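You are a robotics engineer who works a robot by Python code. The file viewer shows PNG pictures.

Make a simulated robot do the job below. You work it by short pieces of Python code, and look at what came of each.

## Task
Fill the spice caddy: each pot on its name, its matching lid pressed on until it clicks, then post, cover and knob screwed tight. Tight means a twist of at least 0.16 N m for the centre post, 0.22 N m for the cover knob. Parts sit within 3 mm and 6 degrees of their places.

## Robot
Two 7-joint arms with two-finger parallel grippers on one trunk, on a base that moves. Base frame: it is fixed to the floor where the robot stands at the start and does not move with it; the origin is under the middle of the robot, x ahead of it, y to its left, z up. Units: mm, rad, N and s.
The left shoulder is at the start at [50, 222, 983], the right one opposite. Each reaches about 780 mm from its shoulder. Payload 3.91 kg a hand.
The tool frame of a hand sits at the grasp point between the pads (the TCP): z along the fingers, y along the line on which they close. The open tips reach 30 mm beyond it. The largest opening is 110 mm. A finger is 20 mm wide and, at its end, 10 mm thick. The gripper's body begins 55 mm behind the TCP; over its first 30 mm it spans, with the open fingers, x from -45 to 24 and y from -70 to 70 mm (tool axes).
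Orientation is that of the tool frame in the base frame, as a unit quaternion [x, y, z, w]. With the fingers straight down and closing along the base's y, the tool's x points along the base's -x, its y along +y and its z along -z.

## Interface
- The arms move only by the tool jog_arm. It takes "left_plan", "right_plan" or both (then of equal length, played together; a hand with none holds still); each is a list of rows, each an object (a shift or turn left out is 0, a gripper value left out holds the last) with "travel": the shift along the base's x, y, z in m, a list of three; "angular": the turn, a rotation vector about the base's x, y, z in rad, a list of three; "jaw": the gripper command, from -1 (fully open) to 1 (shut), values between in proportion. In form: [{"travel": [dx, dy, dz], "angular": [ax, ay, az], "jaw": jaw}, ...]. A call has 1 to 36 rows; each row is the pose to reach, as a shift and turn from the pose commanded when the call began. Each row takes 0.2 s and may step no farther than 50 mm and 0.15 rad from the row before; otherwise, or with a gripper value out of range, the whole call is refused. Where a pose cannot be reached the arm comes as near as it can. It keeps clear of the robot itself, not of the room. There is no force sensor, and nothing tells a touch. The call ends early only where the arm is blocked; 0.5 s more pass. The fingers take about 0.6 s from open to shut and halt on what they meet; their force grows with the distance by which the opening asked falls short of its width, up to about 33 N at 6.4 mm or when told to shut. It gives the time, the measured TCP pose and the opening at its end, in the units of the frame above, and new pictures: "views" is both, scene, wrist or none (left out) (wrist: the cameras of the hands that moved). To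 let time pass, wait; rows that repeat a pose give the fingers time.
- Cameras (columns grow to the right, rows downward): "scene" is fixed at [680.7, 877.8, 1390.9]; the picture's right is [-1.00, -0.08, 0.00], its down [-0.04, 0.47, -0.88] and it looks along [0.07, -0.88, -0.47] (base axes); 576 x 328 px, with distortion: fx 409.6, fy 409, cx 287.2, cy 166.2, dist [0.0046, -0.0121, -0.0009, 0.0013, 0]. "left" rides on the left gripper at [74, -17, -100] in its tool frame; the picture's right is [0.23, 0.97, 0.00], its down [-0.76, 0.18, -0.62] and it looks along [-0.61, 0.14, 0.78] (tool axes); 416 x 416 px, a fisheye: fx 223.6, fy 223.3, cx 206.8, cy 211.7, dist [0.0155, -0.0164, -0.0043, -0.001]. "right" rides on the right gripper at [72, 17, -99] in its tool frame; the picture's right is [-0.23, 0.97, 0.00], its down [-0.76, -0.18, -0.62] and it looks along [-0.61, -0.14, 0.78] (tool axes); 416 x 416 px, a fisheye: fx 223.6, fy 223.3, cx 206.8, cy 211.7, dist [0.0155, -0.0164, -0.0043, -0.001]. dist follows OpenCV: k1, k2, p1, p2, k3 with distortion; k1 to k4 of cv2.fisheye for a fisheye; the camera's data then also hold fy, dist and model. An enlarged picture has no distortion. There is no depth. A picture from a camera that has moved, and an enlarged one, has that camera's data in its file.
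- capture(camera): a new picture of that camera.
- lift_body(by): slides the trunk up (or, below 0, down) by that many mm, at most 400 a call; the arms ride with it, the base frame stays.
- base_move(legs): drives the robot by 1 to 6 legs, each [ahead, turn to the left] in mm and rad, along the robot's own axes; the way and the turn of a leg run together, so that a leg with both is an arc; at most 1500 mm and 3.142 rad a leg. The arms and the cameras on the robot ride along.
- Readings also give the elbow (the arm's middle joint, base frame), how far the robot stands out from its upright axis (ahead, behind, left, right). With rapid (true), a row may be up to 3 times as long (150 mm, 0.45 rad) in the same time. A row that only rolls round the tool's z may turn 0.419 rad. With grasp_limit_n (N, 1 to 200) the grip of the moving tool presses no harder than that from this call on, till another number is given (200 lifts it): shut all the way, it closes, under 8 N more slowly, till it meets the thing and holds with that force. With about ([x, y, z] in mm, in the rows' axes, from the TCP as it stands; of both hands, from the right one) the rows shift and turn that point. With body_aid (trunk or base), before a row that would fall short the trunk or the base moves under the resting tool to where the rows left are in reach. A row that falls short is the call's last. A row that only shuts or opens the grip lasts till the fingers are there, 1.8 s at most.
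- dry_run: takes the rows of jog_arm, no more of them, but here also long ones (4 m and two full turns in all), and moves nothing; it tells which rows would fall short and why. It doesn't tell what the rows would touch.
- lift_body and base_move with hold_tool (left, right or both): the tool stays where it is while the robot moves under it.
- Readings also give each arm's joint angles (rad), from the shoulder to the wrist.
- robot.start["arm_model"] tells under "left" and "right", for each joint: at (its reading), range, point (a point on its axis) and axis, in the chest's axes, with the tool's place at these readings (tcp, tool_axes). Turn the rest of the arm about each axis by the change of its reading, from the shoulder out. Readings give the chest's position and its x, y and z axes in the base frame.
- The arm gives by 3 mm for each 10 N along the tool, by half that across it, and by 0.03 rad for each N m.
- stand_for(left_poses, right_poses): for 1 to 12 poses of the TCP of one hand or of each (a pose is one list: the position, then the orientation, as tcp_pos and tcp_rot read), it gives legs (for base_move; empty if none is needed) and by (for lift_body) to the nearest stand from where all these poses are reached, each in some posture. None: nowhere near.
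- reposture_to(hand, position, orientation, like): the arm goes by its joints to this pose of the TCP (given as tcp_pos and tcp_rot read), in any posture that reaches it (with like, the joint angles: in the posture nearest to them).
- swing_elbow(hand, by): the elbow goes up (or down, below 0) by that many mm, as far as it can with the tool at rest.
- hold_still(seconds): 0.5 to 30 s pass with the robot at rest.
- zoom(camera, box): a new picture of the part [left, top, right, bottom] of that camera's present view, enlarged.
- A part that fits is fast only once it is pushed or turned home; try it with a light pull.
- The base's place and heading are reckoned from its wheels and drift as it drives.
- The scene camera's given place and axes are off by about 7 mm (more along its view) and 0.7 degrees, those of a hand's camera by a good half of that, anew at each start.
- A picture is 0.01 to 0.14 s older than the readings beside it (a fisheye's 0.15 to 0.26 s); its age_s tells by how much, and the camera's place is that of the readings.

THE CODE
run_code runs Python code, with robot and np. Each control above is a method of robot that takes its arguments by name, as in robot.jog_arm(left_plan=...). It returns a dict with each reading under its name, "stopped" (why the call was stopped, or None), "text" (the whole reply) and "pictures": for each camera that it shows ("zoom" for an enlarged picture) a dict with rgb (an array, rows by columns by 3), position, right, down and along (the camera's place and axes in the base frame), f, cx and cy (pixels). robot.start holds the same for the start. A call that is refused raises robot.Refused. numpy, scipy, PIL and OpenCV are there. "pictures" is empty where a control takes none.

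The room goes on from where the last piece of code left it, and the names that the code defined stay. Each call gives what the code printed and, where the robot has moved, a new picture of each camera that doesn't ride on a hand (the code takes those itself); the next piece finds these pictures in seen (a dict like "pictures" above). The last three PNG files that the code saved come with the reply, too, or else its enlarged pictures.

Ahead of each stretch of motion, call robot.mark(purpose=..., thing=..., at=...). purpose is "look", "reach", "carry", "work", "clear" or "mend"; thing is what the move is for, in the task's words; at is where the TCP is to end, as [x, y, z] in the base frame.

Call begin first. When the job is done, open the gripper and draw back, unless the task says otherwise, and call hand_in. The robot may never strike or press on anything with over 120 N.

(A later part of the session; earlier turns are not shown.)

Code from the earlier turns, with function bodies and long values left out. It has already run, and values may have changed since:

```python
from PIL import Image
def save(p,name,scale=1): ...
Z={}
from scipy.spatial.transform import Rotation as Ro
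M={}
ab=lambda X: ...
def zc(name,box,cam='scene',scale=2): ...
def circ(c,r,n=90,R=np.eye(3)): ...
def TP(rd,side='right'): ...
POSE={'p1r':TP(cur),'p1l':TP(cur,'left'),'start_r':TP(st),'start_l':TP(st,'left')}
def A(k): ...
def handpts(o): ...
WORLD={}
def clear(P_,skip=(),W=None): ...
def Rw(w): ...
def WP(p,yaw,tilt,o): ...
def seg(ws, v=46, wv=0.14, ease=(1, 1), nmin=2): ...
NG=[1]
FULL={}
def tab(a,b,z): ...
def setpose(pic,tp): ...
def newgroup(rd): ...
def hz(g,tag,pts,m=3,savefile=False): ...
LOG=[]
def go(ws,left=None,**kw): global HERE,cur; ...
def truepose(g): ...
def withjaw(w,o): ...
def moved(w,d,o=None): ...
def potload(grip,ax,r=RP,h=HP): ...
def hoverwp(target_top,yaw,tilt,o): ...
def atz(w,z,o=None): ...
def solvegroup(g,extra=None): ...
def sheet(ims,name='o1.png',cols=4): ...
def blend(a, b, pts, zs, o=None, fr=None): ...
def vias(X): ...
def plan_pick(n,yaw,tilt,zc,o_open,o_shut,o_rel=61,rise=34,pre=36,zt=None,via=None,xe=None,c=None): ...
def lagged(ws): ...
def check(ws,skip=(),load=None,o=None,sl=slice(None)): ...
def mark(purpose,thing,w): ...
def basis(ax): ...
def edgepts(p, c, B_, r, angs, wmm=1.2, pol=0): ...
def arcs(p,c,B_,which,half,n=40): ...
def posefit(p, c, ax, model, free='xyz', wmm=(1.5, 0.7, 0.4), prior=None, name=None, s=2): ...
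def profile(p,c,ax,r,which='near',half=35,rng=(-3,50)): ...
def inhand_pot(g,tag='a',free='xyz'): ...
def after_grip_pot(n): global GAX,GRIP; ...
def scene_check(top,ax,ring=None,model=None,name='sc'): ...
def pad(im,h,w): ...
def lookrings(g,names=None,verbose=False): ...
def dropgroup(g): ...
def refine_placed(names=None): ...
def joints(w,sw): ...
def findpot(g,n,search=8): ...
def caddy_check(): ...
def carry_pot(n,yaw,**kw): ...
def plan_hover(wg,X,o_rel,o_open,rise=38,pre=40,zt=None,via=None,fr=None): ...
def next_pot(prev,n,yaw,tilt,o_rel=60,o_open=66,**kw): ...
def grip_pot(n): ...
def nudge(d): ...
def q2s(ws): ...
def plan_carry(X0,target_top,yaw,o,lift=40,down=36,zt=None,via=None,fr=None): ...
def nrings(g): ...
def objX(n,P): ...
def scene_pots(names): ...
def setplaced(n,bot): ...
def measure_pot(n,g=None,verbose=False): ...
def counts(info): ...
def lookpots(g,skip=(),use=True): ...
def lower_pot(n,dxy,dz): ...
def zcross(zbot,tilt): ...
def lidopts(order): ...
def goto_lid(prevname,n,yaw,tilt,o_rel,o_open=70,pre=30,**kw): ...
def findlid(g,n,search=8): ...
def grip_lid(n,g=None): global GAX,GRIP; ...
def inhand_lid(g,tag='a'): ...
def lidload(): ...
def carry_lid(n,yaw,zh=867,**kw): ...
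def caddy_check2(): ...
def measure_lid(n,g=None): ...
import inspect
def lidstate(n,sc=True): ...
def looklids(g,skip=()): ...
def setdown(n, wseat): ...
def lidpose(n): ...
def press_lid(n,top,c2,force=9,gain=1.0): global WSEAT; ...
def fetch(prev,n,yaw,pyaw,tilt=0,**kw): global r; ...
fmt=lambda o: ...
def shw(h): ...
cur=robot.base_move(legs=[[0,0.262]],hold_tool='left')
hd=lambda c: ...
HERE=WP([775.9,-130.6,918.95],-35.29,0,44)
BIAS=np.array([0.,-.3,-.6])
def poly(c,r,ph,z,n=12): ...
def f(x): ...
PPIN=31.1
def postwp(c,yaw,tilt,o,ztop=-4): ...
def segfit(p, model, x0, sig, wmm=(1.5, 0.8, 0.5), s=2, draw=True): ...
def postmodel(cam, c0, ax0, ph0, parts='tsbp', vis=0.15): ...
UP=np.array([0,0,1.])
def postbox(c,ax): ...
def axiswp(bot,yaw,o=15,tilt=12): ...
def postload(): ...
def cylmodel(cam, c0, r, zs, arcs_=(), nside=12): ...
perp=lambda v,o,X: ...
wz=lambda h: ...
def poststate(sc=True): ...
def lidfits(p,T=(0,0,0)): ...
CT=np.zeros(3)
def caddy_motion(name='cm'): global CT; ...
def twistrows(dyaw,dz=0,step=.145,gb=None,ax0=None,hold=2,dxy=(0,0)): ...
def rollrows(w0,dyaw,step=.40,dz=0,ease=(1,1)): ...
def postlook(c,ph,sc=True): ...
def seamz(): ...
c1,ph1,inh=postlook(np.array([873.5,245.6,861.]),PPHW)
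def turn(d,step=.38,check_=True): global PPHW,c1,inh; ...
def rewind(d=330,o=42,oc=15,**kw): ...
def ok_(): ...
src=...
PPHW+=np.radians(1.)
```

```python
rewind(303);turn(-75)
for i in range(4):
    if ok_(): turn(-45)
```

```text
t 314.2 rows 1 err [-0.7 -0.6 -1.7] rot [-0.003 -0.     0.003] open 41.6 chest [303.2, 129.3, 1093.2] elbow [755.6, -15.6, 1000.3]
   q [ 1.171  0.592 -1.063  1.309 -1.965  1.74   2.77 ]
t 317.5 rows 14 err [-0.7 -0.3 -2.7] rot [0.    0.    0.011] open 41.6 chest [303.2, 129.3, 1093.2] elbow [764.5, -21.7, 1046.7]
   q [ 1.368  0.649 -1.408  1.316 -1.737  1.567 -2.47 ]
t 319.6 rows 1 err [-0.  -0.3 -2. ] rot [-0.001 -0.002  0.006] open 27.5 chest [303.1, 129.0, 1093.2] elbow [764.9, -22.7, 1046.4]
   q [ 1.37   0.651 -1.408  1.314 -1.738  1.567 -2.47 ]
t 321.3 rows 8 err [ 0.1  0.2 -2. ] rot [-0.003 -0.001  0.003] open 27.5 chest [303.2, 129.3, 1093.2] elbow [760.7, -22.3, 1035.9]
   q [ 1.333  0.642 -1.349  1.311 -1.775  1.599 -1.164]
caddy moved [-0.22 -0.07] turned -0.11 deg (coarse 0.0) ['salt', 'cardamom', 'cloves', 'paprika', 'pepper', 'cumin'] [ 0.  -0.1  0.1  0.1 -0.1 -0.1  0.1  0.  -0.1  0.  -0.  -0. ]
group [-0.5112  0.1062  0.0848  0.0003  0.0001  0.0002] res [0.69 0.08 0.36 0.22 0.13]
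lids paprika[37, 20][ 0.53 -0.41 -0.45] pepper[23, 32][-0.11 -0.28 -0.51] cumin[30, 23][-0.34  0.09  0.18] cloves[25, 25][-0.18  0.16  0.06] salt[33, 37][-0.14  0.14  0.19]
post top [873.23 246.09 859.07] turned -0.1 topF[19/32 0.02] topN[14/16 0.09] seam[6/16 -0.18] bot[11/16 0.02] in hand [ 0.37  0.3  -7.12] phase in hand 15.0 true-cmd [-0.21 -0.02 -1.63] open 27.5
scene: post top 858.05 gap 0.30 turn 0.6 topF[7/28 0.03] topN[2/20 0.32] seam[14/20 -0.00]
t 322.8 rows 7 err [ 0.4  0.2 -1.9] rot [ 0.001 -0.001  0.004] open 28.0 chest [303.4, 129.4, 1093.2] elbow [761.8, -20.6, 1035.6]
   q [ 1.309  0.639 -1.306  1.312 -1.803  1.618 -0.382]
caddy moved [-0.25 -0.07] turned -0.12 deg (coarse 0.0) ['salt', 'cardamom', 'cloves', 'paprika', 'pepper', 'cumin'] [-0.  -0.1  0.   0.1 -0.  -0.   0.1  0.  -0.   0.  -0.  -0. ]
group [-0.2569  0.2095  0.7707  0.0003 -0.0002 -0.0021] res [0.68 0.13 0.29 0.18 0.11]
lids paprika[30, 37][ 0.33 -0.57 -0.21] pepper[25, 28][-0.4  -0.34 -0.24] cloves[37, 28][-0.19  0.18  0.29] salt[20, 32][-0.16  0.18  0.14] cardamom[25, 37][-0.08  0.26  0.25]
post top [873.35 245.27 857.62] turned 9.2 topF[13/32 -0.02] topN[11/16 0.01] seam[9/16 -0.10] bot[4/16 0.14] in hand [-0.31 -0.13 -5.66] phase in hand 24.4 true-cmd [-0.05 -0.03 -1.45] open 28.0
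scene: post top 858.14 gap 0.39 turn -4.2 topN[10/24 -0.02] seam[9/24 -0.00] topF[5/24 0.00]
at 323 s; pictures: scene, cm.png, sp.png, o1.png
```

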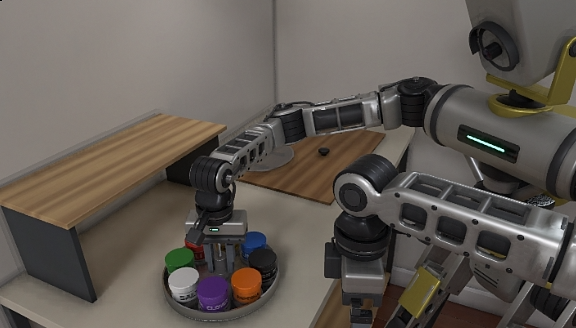

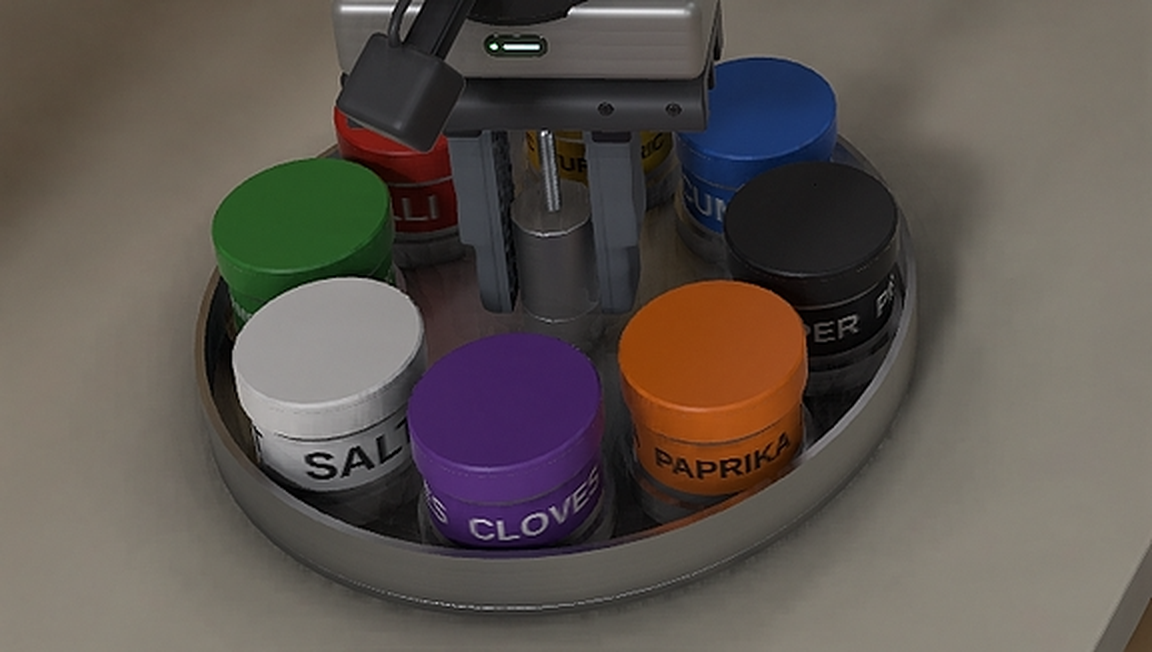

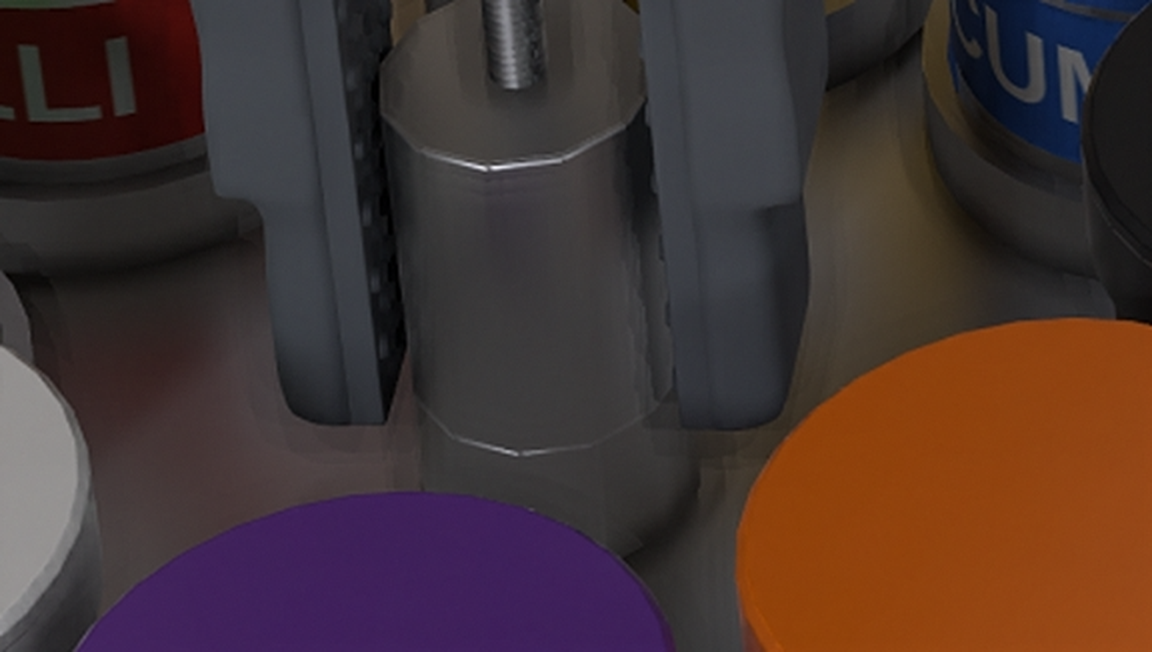

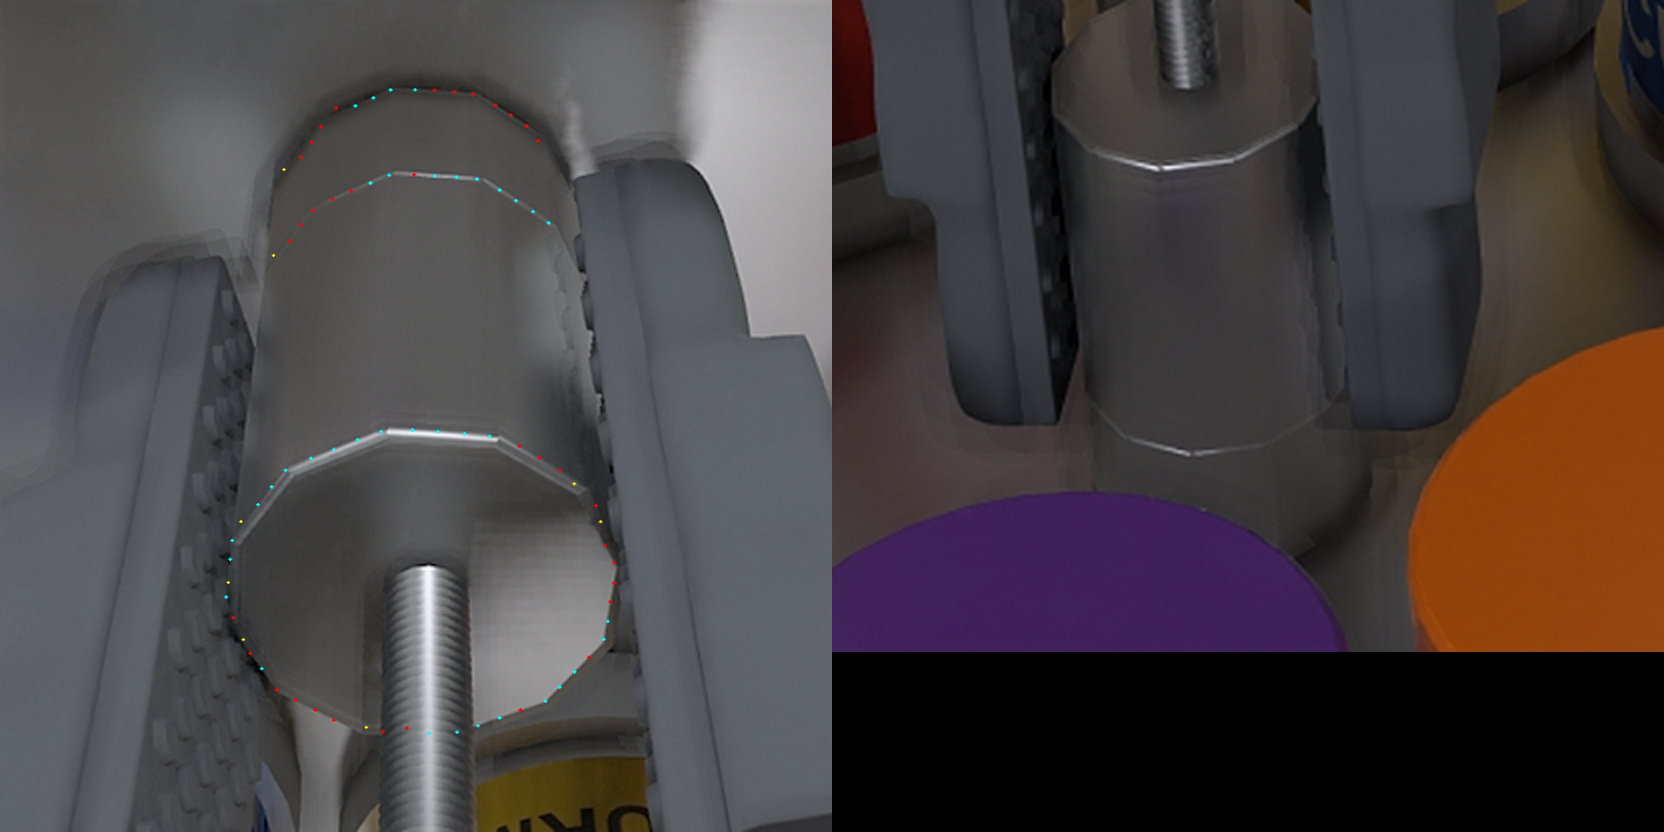

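```python
PPHW+=np.radians(9.2)
def yawerr():
    p,R=TP(cur);return Ro.from_matrix(R@Rw(HERE).T).as_rotvec()[2]
w=moved(HERE,[0,0,-4.5]);ws=[HERE.copy(),moved(HERE,[0,0,-2]),w]+rollrows(w,-20,step=.09)
go(ws+[ws[-1]]*2,grasp_limit_n=24);print('yaw give %.4f'%yawerr())
caddy_motion();c1,ph1,inh=postlook(np.array([873.5,245.6,858.]),PPHW-np.radians(8));print('post turned since slip %.1f (mod 30)'%np.degrees(ph1-PPHW))
```

```text
t 324.9 rows 10 err [ 0.5 -0.   2.3] rot [ 0.005 -0.006  0.013] open 27.4 chest [303.0, 129.4, 1093.2] elbow [761.5, -21.7, 1029.4]
   q [ 1.295  0.637 -1.285  1.311 -1.817  1.62  -0.049]
yaw give 0.0129
caddy moved [-0.35 -0.05] turned -0.16 deg (coarse 0.0) ['salt', 'cardamom', 'cloves', 'chilli', 'paprika', 'pepper', 'cumin'] [ 0.  -0.1 -0.1  0.1 -0.1  0.   0.3 -0.1  0.   0.   0.   0.  -0.1  0. ]
group [ 0.2795  1.2429  0.4462 -0.      0.0003 -0.0011] res [0.51 0.34 0.04 0.01]
lids paprika[30, 34][ 0.51 -0.4   0.18] cloves[27, 34][-0.15  0.24  0.23] salt[36, 36][-0.06  0.07  0.3 ] cardamom[24, 35][-0.13  0.21  0.35]
post top [872.8  245.14 857.41] turned 1.6 topF[15/28 -0.00] topN[11/20 -0.07] seam[16/20 -0.01] bot[9/20 0.08] in hand [-1.82 -0.42 -5.44] phase in hand 7.4 true-cmd [0.22 1.17 3.06] open 27.4
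post turned since slip -6.4 (mod 30)
at 325 s; pictures: scene, cm.png, sp.png, o1.png
```

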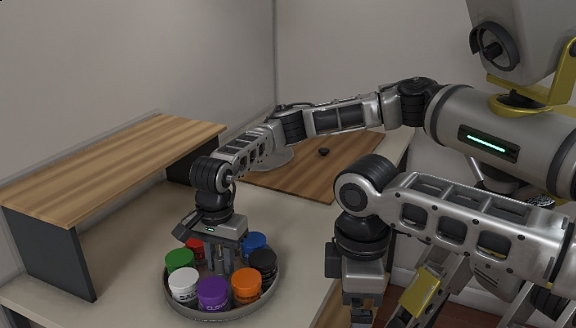

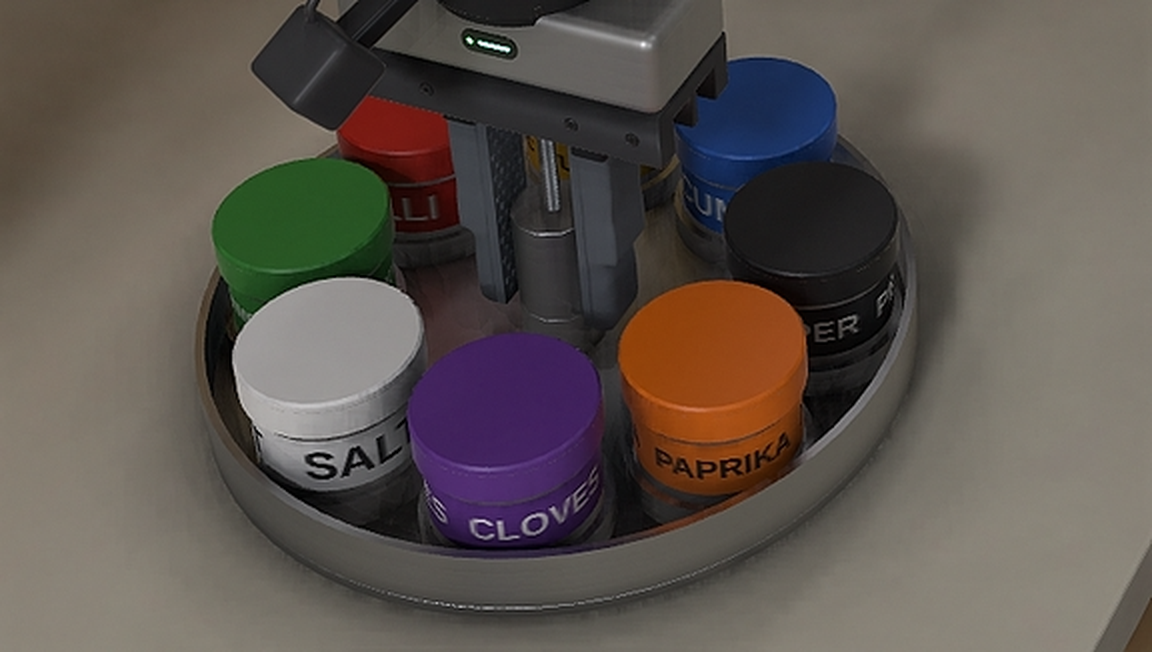

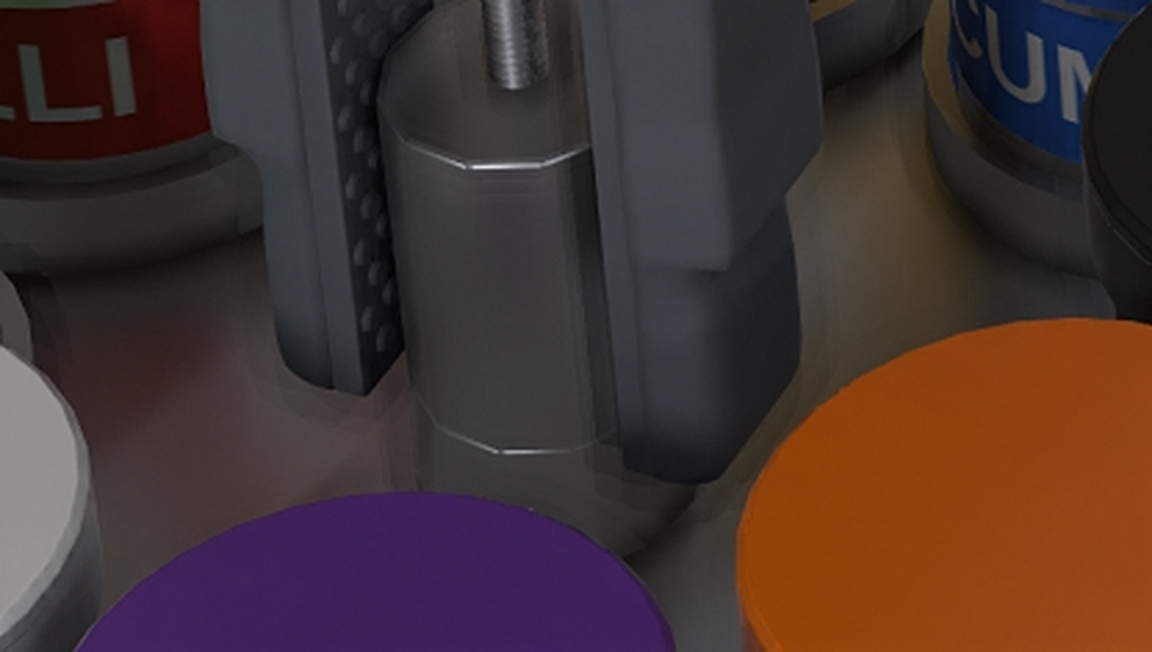

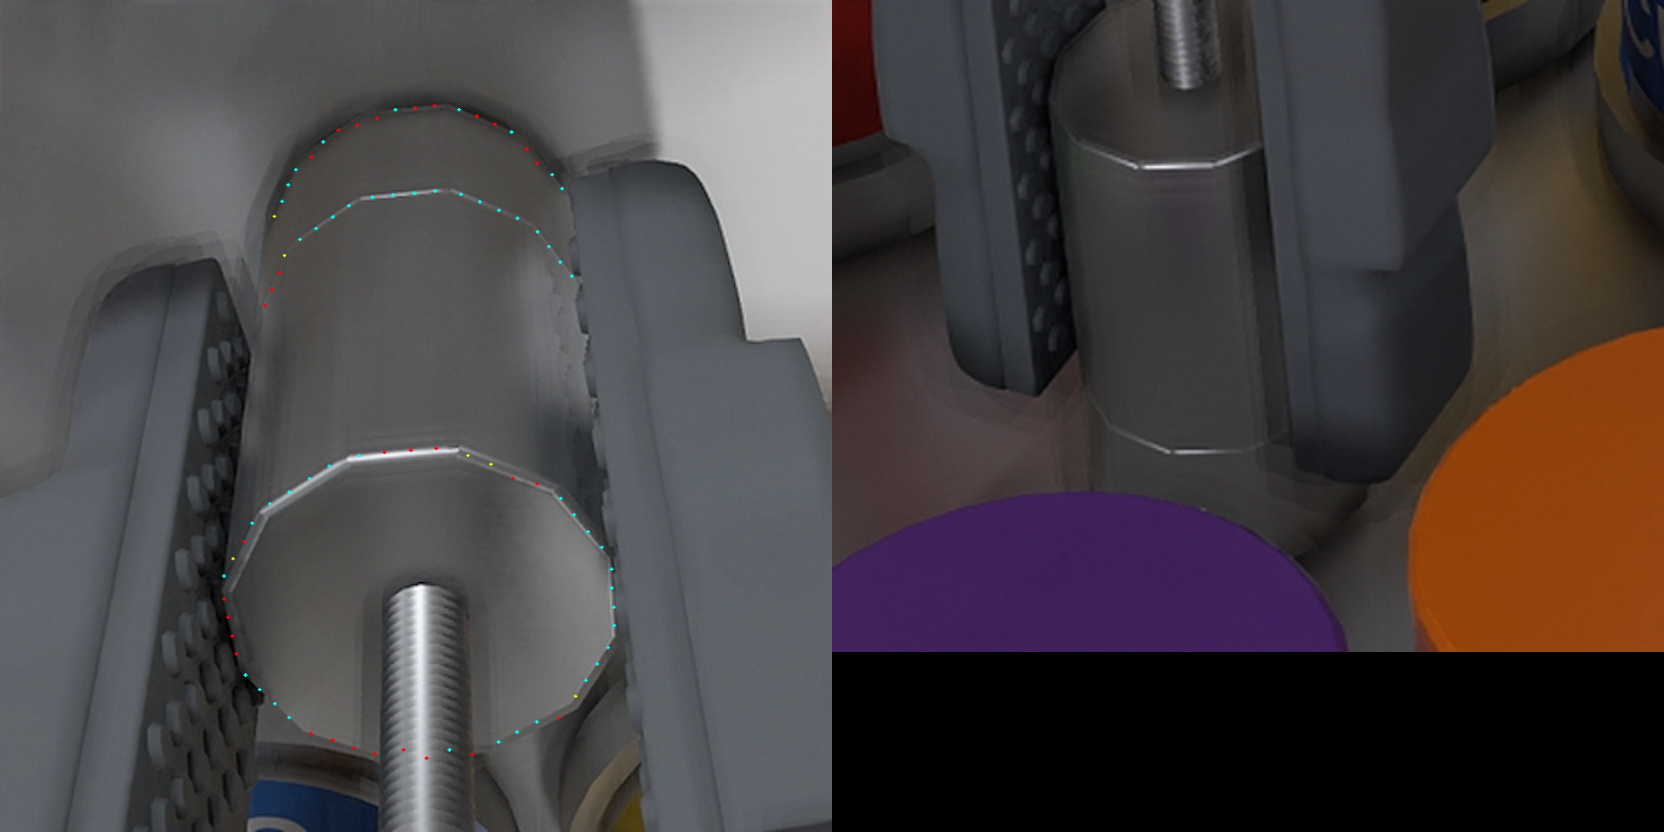

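```python
def gyaw(gk):
    p,R=truepose(gk);return np.arctan2(-R[1,0],-R[0,0]),p
for i in range(NG[0]-12,NG[0]+1):
    gk='p%d'%i;y,p=gyaw(gk);cands=[(abs((y-h[3]+np.pi)%(2*np.pi)-np.pi)+np.linalg.norm(np.array(c['right_tcp_pos'])-POSE[gk][0])*.01,h,c) for h,c in LOG[-45:]];_,h,c=min(cands,key=lambda t_:t_[0])
    print(gk,'cmd yaw %.1f true-cmd %.4f'%(np.degrees(h[3]),(y-h[3]+np.pi)%(2*np.pi)-np.pi),'dz %.1f'%(p[2]-h[2]))
```

```text
p97 cmd yaw -137.0 true-cmd 0.0077 dz 4.0
p98 cmd yaw -270.0 true-cmd 0.0082 dz 4.2
p99 cmd yaw 58.0 true-cmd -0.0034 dz 3.1
p100 cmd yaw -105.0 true-cmd -0.0005 dz -0.7
p101 cmd yaw -270.0 true-cmd 0.0006 dz -0.9
p102 cmd yaw -105.0 true-cmd -0.0021 dz -0.7
p103 cmd yaw -270.0 true-cmd 0.0056 dz -1.0
p104 cmd yaw -105.0 true-cmd 0.0009 dz -0.8
p105 cmd yaw -187.0 true-cmd 0.0019 dz -1.7
p106 cmd yaw -270.0 true-cmd 0.0008 dz -2.1
p107 cmd yaw -42.0 true-cmd 0.0034 dz -1.6
p108 cmd yaw -87.0 true-cmd 0.0014 dz -1.5
p109 cmd yaw -107.0 true-cmd 0.0122 dz 3.1
at 325 s; pictures: none, as the robot has not moved
```

```python
CC=M['stud'][:2]+CT[:2];ZPT=858.0
WORLD['post']=(CC.copy(),14,ZPT);WORLD['pin']=(CC.copy(),3,ZPT+PPIN)
print(M['cover'])
hubc=np.r_[881.5,-290.4,842.0];wg=WP(np.r_[hubc[:2],858.3]-BIAS,-28,0,52)
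a=moved(HERE,[0,0,4.5]);b=withjaw(a,46);b1=moved(b,[0,0,72]);h1=moved(wg,[0,0,32])
path=seg([b1,*blend(b1,h1,[tab(745,260,0),tab(830,110,0)],[935,922],52),h1]);last=path[-1]
ws=[a,b,moved(b,[0,0,14]),moved(b,[0,0,44]),b1]+[withjaw(w,52) for w in path[:-1]+[path[-2]*.12+last*.88,last,last,last]]
print([(round(float(c[0])),c[1]) for c in [clear(handpts(w[5])@Rw(w).T+w[:3],('caddy',)) for w in ws]])
if check(ws[1:]+[wg],skip=('caddy',)):
    mark('clear','centre post',b1);go(ws[:2],grasp_limit_n=200);mark('reach','cover',wg);go(ws[2:])
    g=newgroup(cur);save(FULL[g],'full.png',2);k=hz(g,'hub',np.vstack([circ(hubc,24),circ(hubc-[0,0,18],24)]))
    x,info,im=segfit(A(k),cylmodel(A(k),hubc,16,None,[(842.,16,'near',80),(842.,16,'far',85)]),np.zeros(4),[3,3,1,.3],wmm=(2.5,1,.5));print(x,info);Image.fromarray(im).save('o1.png')
    zc('sp',[204,240,242,290])
```

```text
[ 881.32 -290.31  841.76]
[(-7, 'post'), (9, 'post'), (9, 'post'), (13, 'post'), (21, 'pin'), (21, 'pin'), (37, 'pin'), (47, 'turmeric'), (50, 'turmeric'), (72, 'turmeric'), (96, 'shelf'), (85, 'shelf'), (70, 'shelf'), (53, 'shelf'), (41, 'shelf'), (53, 'shelf'), (60, 'cover'), (40, 'hub'), (24, 'hub'), (21, 'hub'), (21, 'hub'), (21, 'hub'), (21, 'hub')]
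rows 23 clear (7.2, 'cover', 46) reach 321..491
every row is in reach
t 325.6 rows 2 err [-0.2 -1.6 -2. ] rot [0.005 0.004 0.007] open 46.7 chest [303.1, 129.2, 1093.1] elbow [761.9, -20.8, 1030.0]
   q [ 1.293  0.641 -1.283  1.314 -1.81   1.623 -0.042]
t 329.9 rows 21 err [ 0.9 -2.2 -0.6] rot [-0.001  0.002 -0.   ] open 52.4 chest [302.4, 128.6, 1092.1] elbow [597.0, -293.2, 1117.9]
   q [ 1.192  1.82  -1.367  1.302 -1.44   1.442 -2.567]
[ 0.71 -1.36  0.04 -0.04] arc0[36/36 0.00] arc1[36/36 -0.00]
at 330 s; pictures: scene, full.png, o1.png, sp.png
```

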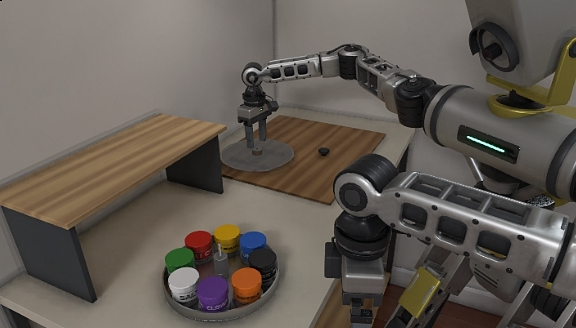

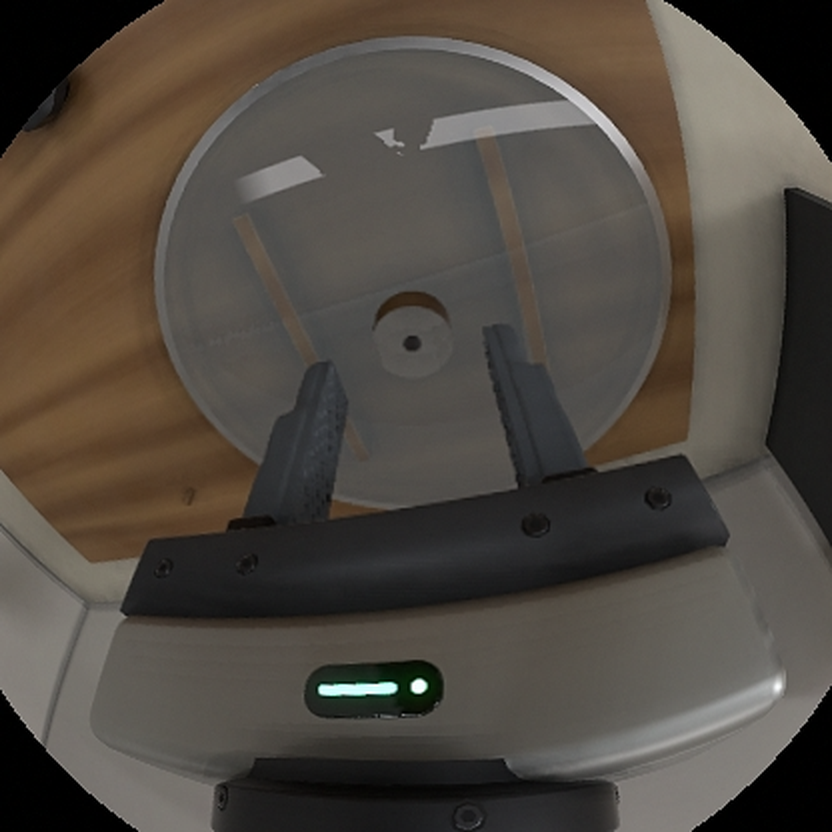

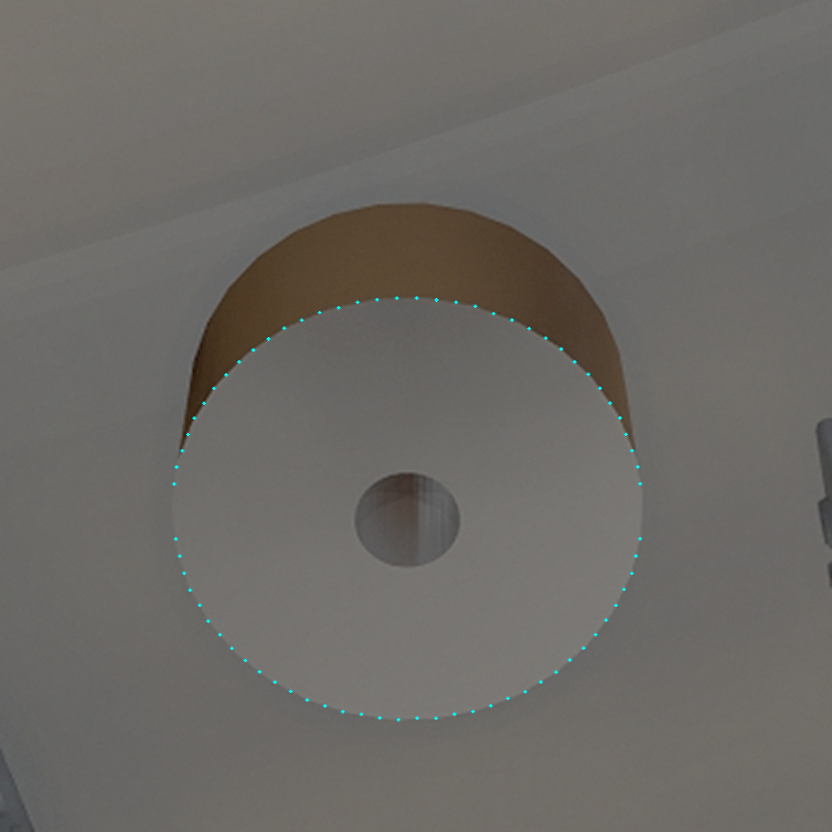

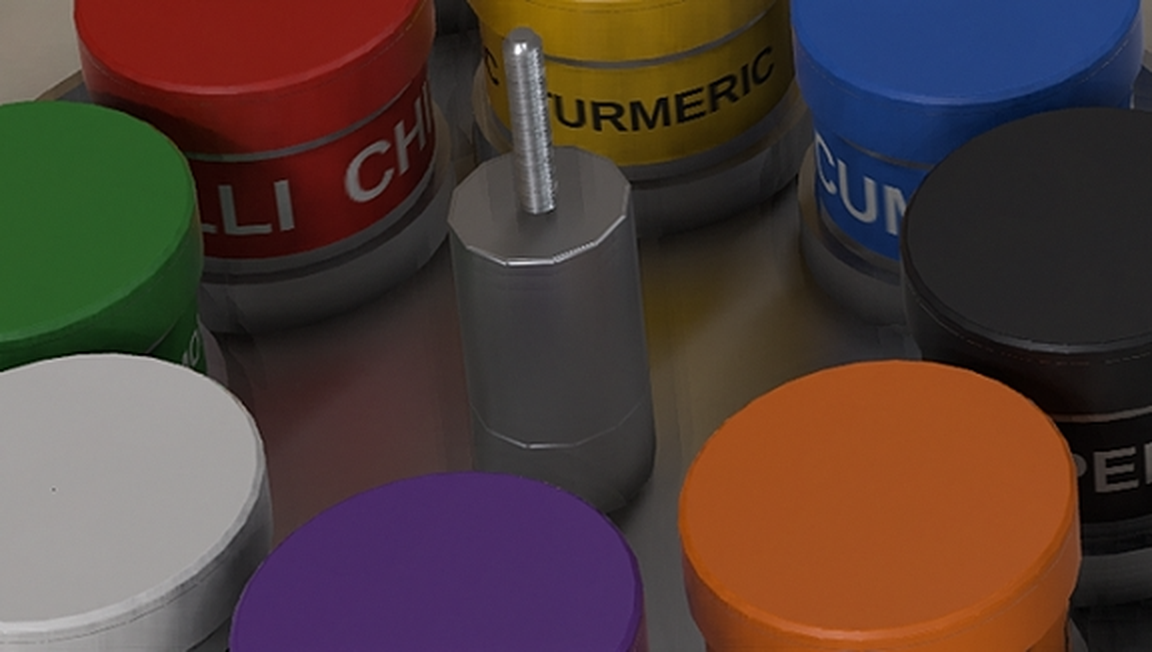

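```python
hub=hubc+x[:3]
xb,info,_=segfit(A(k),cylmodel(A(k),hub,16,None,[(826.4,15.96,'near',50)]),np.zeros(4),[1e-4,1e-4,3,1e-4],wmm=(1.5,.8,.5));print('hub foot',826.4+xb[2],info)
xh,info,_=segfit(A(k),cylmodel(A(k),hub,3.6,None,[(hub[2],3.6,'near',85),(hub[2],3.6,'far',85)]),np.zeros(4),[1,1,1e-4,.5],wmm=(.8,.5));print('hole',xh,info)
HH=hub[2]-826.4-xb[2];RH=3.6+xh[3]
def hubmodel(cam,c,ax,parts='thb'):
    B0=basis(ax);v=B0.T@(cam['position']-c);a0=np.arctan2(v[1],v[0])
    def m(x):
        B_=basis(ax+B0[:,0]*x[3]+B0[:,1]*x[4]);X=[];T_=[];tag=[];e=lambda a:B_[:,0]*np.cos(a)+B_[:,1]*np.sin(a)
        for key,d,r_,an in(('t',0,15.96,np.linspace(-180,175,60)),('h',0,RH,np.linspace(-180,160,18)),('b',HH,15.96,np.linspace(-55,55,24))):
            if key in parts:
                for a_ in a0+np.radians(an): X.append(c+x[:3]-B_[:,2]*d+r_*e(a_));T_.append(e(a_+np.pi/2));tag.append(key)
        return np.array(X),np.array(T_),np.zeros(len(X)),tag
    return m
p,R=POSE[g];d=np.r_[hub[:2],hub[2]-HH+32.2]-p;wg=moved(HERE,d);print(d)
go([moved(wg,[0,0,h]) for h in(24,11,2.5,0)])
if cur['right_tcp_pos'][2]-HERE[2]<3:
    go([withjaw(HERE,20)]);g=newgroup(cur);p,R=POSE[g];k=hz(g,'hub',np.vstack([circ(hub,24),circ(hub-[0,0,18],24)]))
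    x,info,im=segfit(A(k),hubmodel(A(k),hub,UP),np.zeros(5),[3,3,2,1e-5,1e-5],wmm=(2,1,.5));GRIP=R.T@(hub+x[:3]-p);GAX=R.T@UP;print(x,info,GRIP,GAX);Image.fromarray(im).save('o1.png')
    save(FULL[g],'full.png',2);GCOV=g
```

```text
hub foot 826.1664687347647 arc0[36/36 -0.00]
hole [ 0.   -0.02  0.   -0.01] arc0[16/16 0.00] arc1[16/16 0.00]
[  0.06  -0.16 -31.77]
t 331.0 rows 4 err [ 0.   0.3 -1.9] rot [-0.001  0.002 -0.   ] open 52.4 chest [302.4, 128.6, 1092.1] elbow [600.1, -295.0, 1112.0]
   q [ 1.159  1.803 -1.449  1.295 -1.403  1.333 -2.573]
t 331.6 rows 1 err [ 0.1  0.3 -2. ] rot [-0.001  0.002  0.008] open 31.2 chest [302.4, 128.6, 1092.1] elbow [600.1, -295.0, 1112.0]
   q [ 1.159  1.803 -1.449  1.293 -1.403  1.333 -2.581]
[-0.54  1.57 -0.94  0.   -0.  ] t[46/60 0.00] h[18/18 -0.02] b[24/24 0.01] [ 0.12  0.27 16.01] [ 0. -0. -1.]
at 332 s; pictures: scene, o1.png, full.png
```

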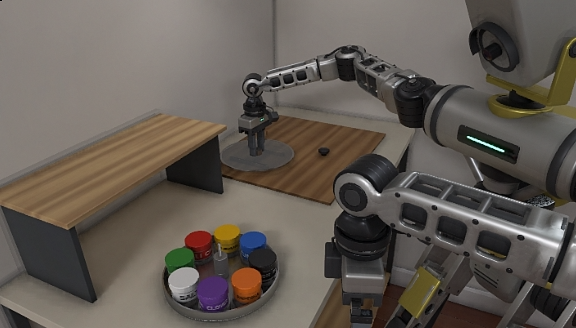

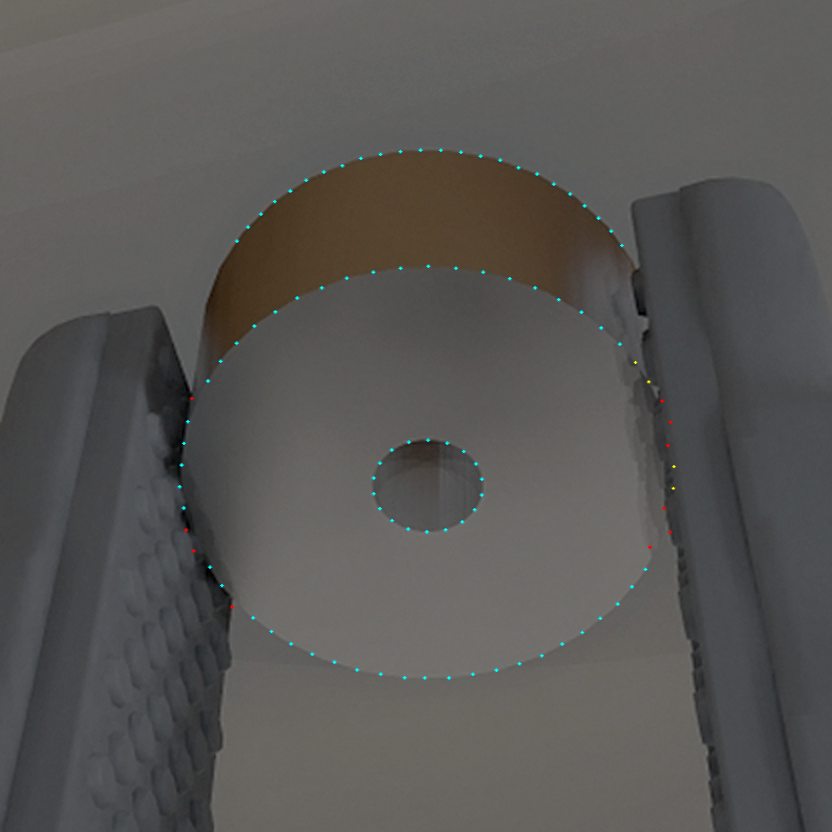

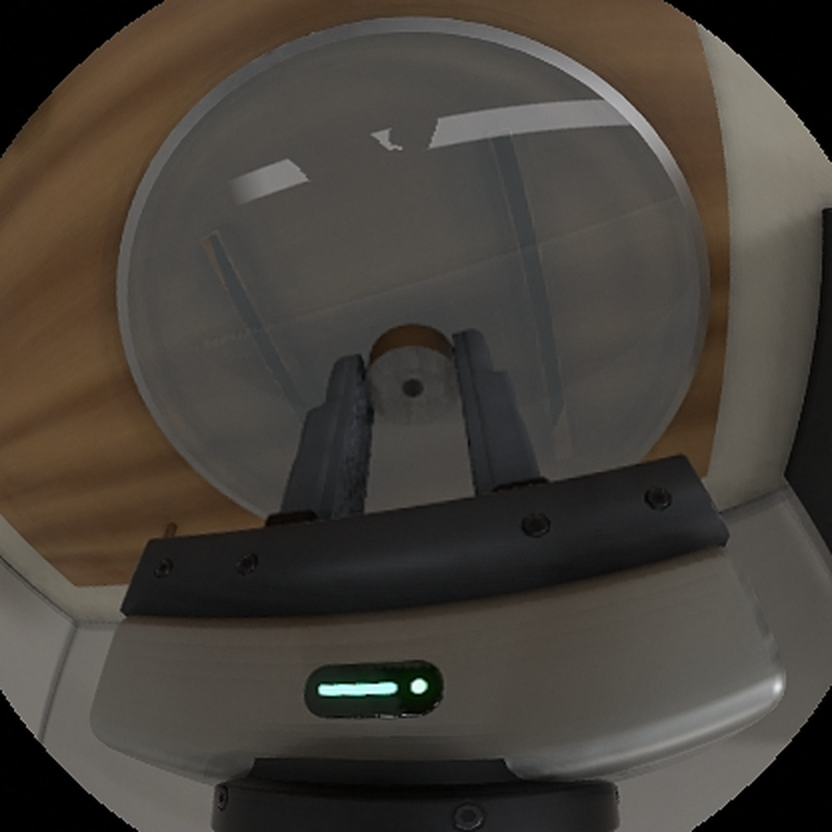

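```python
SPREF=Z['sp'];zc('spref',[204,240,242,290]);caddy_motion()
PPHW=ph1
xp,info,im=segfit(A('spref'),postmodel(A('spref'),np.r_[873.5,245.9,ZPT],UP,PPHW,'tsp'),np.zeros(6),[2,1e-4,2,1e-5,1e-5,.05],wmm=(1.,.6,.4));PSC=np.r_[873.5,245.9,ZPT]+xp[:3];print('post top in scene',PSC,info);Image.fromarray(im).save('o2.png')
WORLD.pop('cover');WORLD.pop('hub')
def coverload(): return np.vstack([circ(GRIP+[0,0,d],r_,72 if r_>50 else 24) for d in(15,21) for r_ in(0.1,10,20,30,45,60,75,90,105,118)])
CCT=np.array([873.55,245.5])
wh=hoverwp(np.r_[CCT,925.],-28,0,20);a=HERE.copy();a1=moved(a,[0,0,34]);b1=moved(wh,[0,0,10])
pts=[tab(850,45,0),tab(770,110,0),tab(735,250,0)]
ws=[moved(a,[0,0,4]),moved(a,[0,0,16]),a1]+seg([a1,*blend(a1,b1,pts,[918,938,952],20),b1],v=40)+[moved(wh,[0,0,3]),wh,wh,wh]
print([(round(float(c[0])),c[1]) for c in [clear(np.vstack([handpts(31),coverload()])@Rw(w).T+w[:3]) for w in lagged(ws)[::2]]])
okc=check(ws,load=coverload(),o=31)
print(np.array([np.r_[ab(w[:3]),w[2]] for w in ws]).round(0).tolist())
```

```text
caddy moved [-0.32 -0.11] turned -0.14 deg (coarse 0.0) ['salt', 'cardamom', 'cloves', 'chilli', 'paprika', 'pepper', 'cumin', 'turmeric'] [ 0.  -0.1 -0.1  0.1 -0.1 -0.1  0.1 -0.   0.1  0.   0.1  0.  -0.   0.  -0.1  0.1]
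post top in scene [873.32 245.9  858.09] topN[7/24 0.18] seam[18/24 0.02] topF[21/24 0.04] pin[8/24 -0.02]
[(59, 'shelf'), (59, 'shelf'), (59, 'shelf'), (59, 'shelf'), (60, 'shelf'), (57, 'knob'), (54, 'knob'), (59, 'shelf'), (58, 'shelf'), (52, 'shelf'), (45, 'shelf'), (44, 'shelf'), (51, 'shelf'), (58, 'shelf'), (62, 'cumin'), (60, 'turmeric'), (45, 'pin'), (26, 'pin'), (26, 'pin'), (26, 'pin'), (26, 'pin'), (24, 'pin'), (19, 'pin'), (16, 'pin'), (16, 'pin'), (16, 'pin')]
rows 25 clear (15.5, 'pin', 47) reach 306..490
every row is in reach
[[927.0, 38.0, 863.0], [927.0, 38.0, 875.0], [927.0, 38.0, 893.0], [913.0, 36.0, 898.0], [886.0, 37.0, 907.0], [850.0, 45.0, 918.0], [817.0, 61.0, 926.0], [787.0, 85.0, 933.0], [768.0, 116.0, 939.0], [757.0, 153.0, 944.0], [747.0, 190.0, 949.0], [740.0, 227.0, 951.0], [732.0, 264.0, 952.0], [727.0, 302.0, 952.0], [723.0, 340.0, 952.0], [722.0, 378.0, 952.0], [722.0, 417.0, 952.0], [723.0, 455.0, 952.0], [726.0, 493.0, 952.0], [730.0, 521.0, 952.0], [732.0, 537.0, 952.0], [732.0, 537.0, 945.0], [732.0, 537.0, 942.0], [732.0, 537.0, 942.0], [732.0, 537.0, 942.0]]
at 332 s; pictures: scene, spref.png, cm.png, o2.png
```

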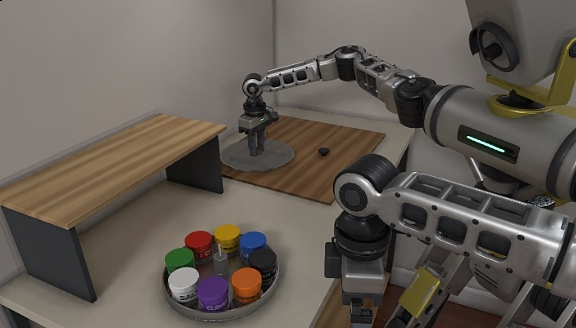

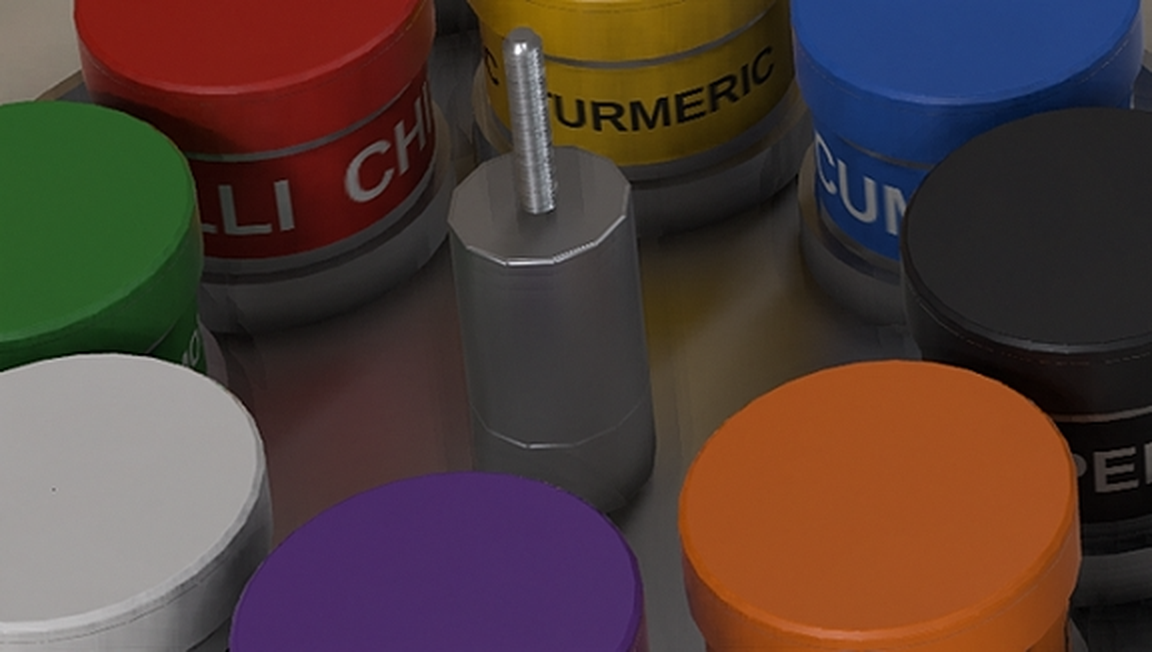

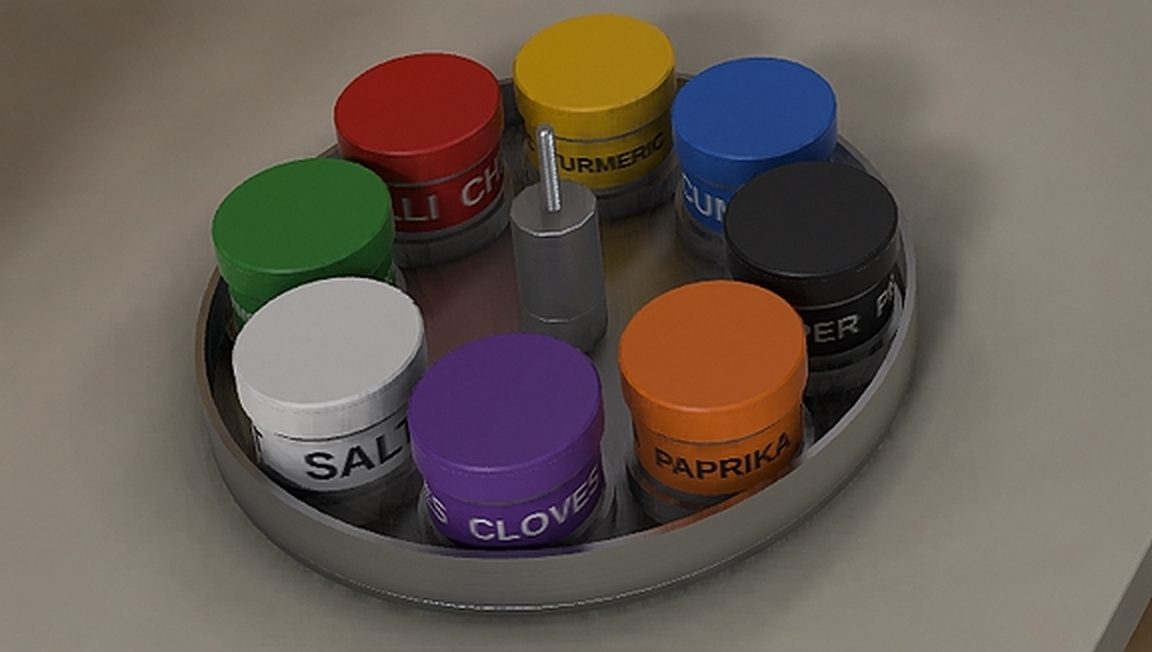

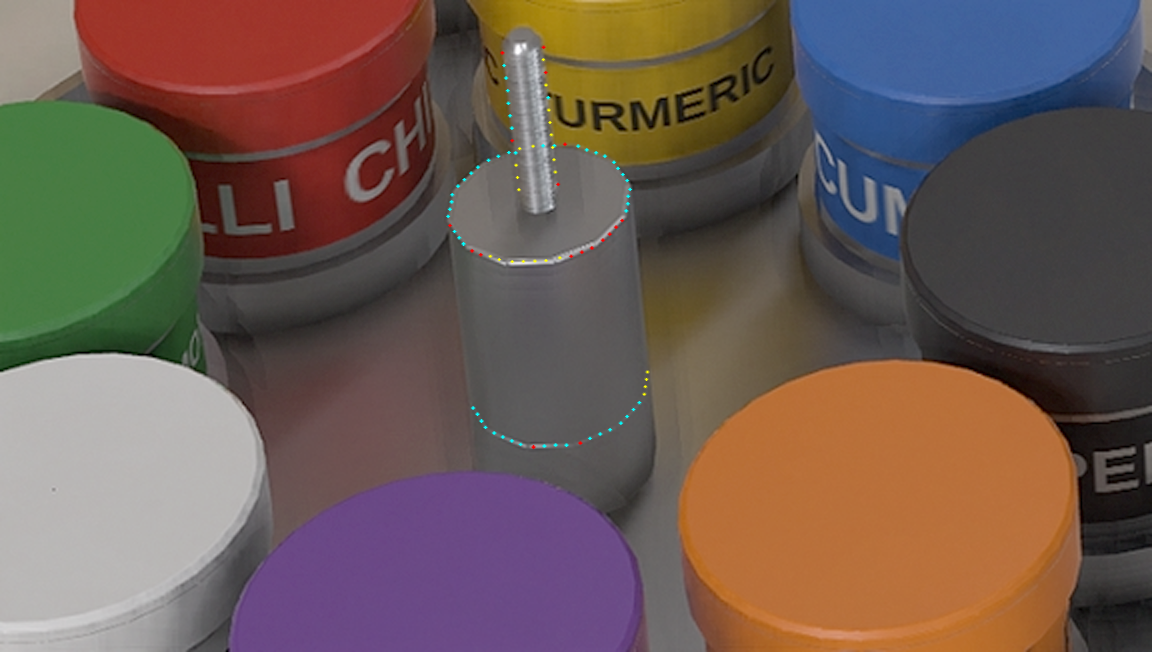

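```python
mark('carry','cover',hoverwp(np.r_[CCT,878.],-28,0,20));go(ws)
g=newgroup(cur);save(FULL[g],'full.png',2);p,R=POSE[g];c=p+R@GRIP;ax=R@GAX
k=hz(g,'hub',np.vstack([circ(c,22),circ(np.r_[CCT,ZPT-10],20)]))
x,info,im=segfit(A(k),hubmodel(A(k),c,ax),np.zeros(5),[2,2,2,.02,.02],wmm=(1.5,.8,.5));print(np.round(x,3),info,'in hand',R.T@(c+x[:3]-p),'lean',np.degrees(ax[:2]+x[3:]))
zc('sp',[200,222,242,278])
st=lambda a:np.clip((a.astype(float)-np.percentile(a,2))/(np.percentile(a,99)-np.percentile(a,2))*255,0,255).astype(np.uint8)
Image.fromarray(st(im)).save('o1.png')
```

```text
t 336.7 rows 25 err [ 0.1  0.7 -2.1] rot [ 0.003 -0.003  0.006] open 31.2 chest [302.6, 128.6, 1091.6] elbow [766.8, -15.0, 1075.7]
   q [ 1.485  0.639 -1.292  1.316 -1.696  1.772 -1.401]
[-0.07 -0.18 -0.05  0.   -0.  ] t[47/60 0.01] h[18/18 -0.00] b[24/24 -0.00] in hand [ 0.09  0.08 16.06] lean [-0.22 -0.34]
at 337 s; pictures: scene, full.png, sp.png, o1.png
```

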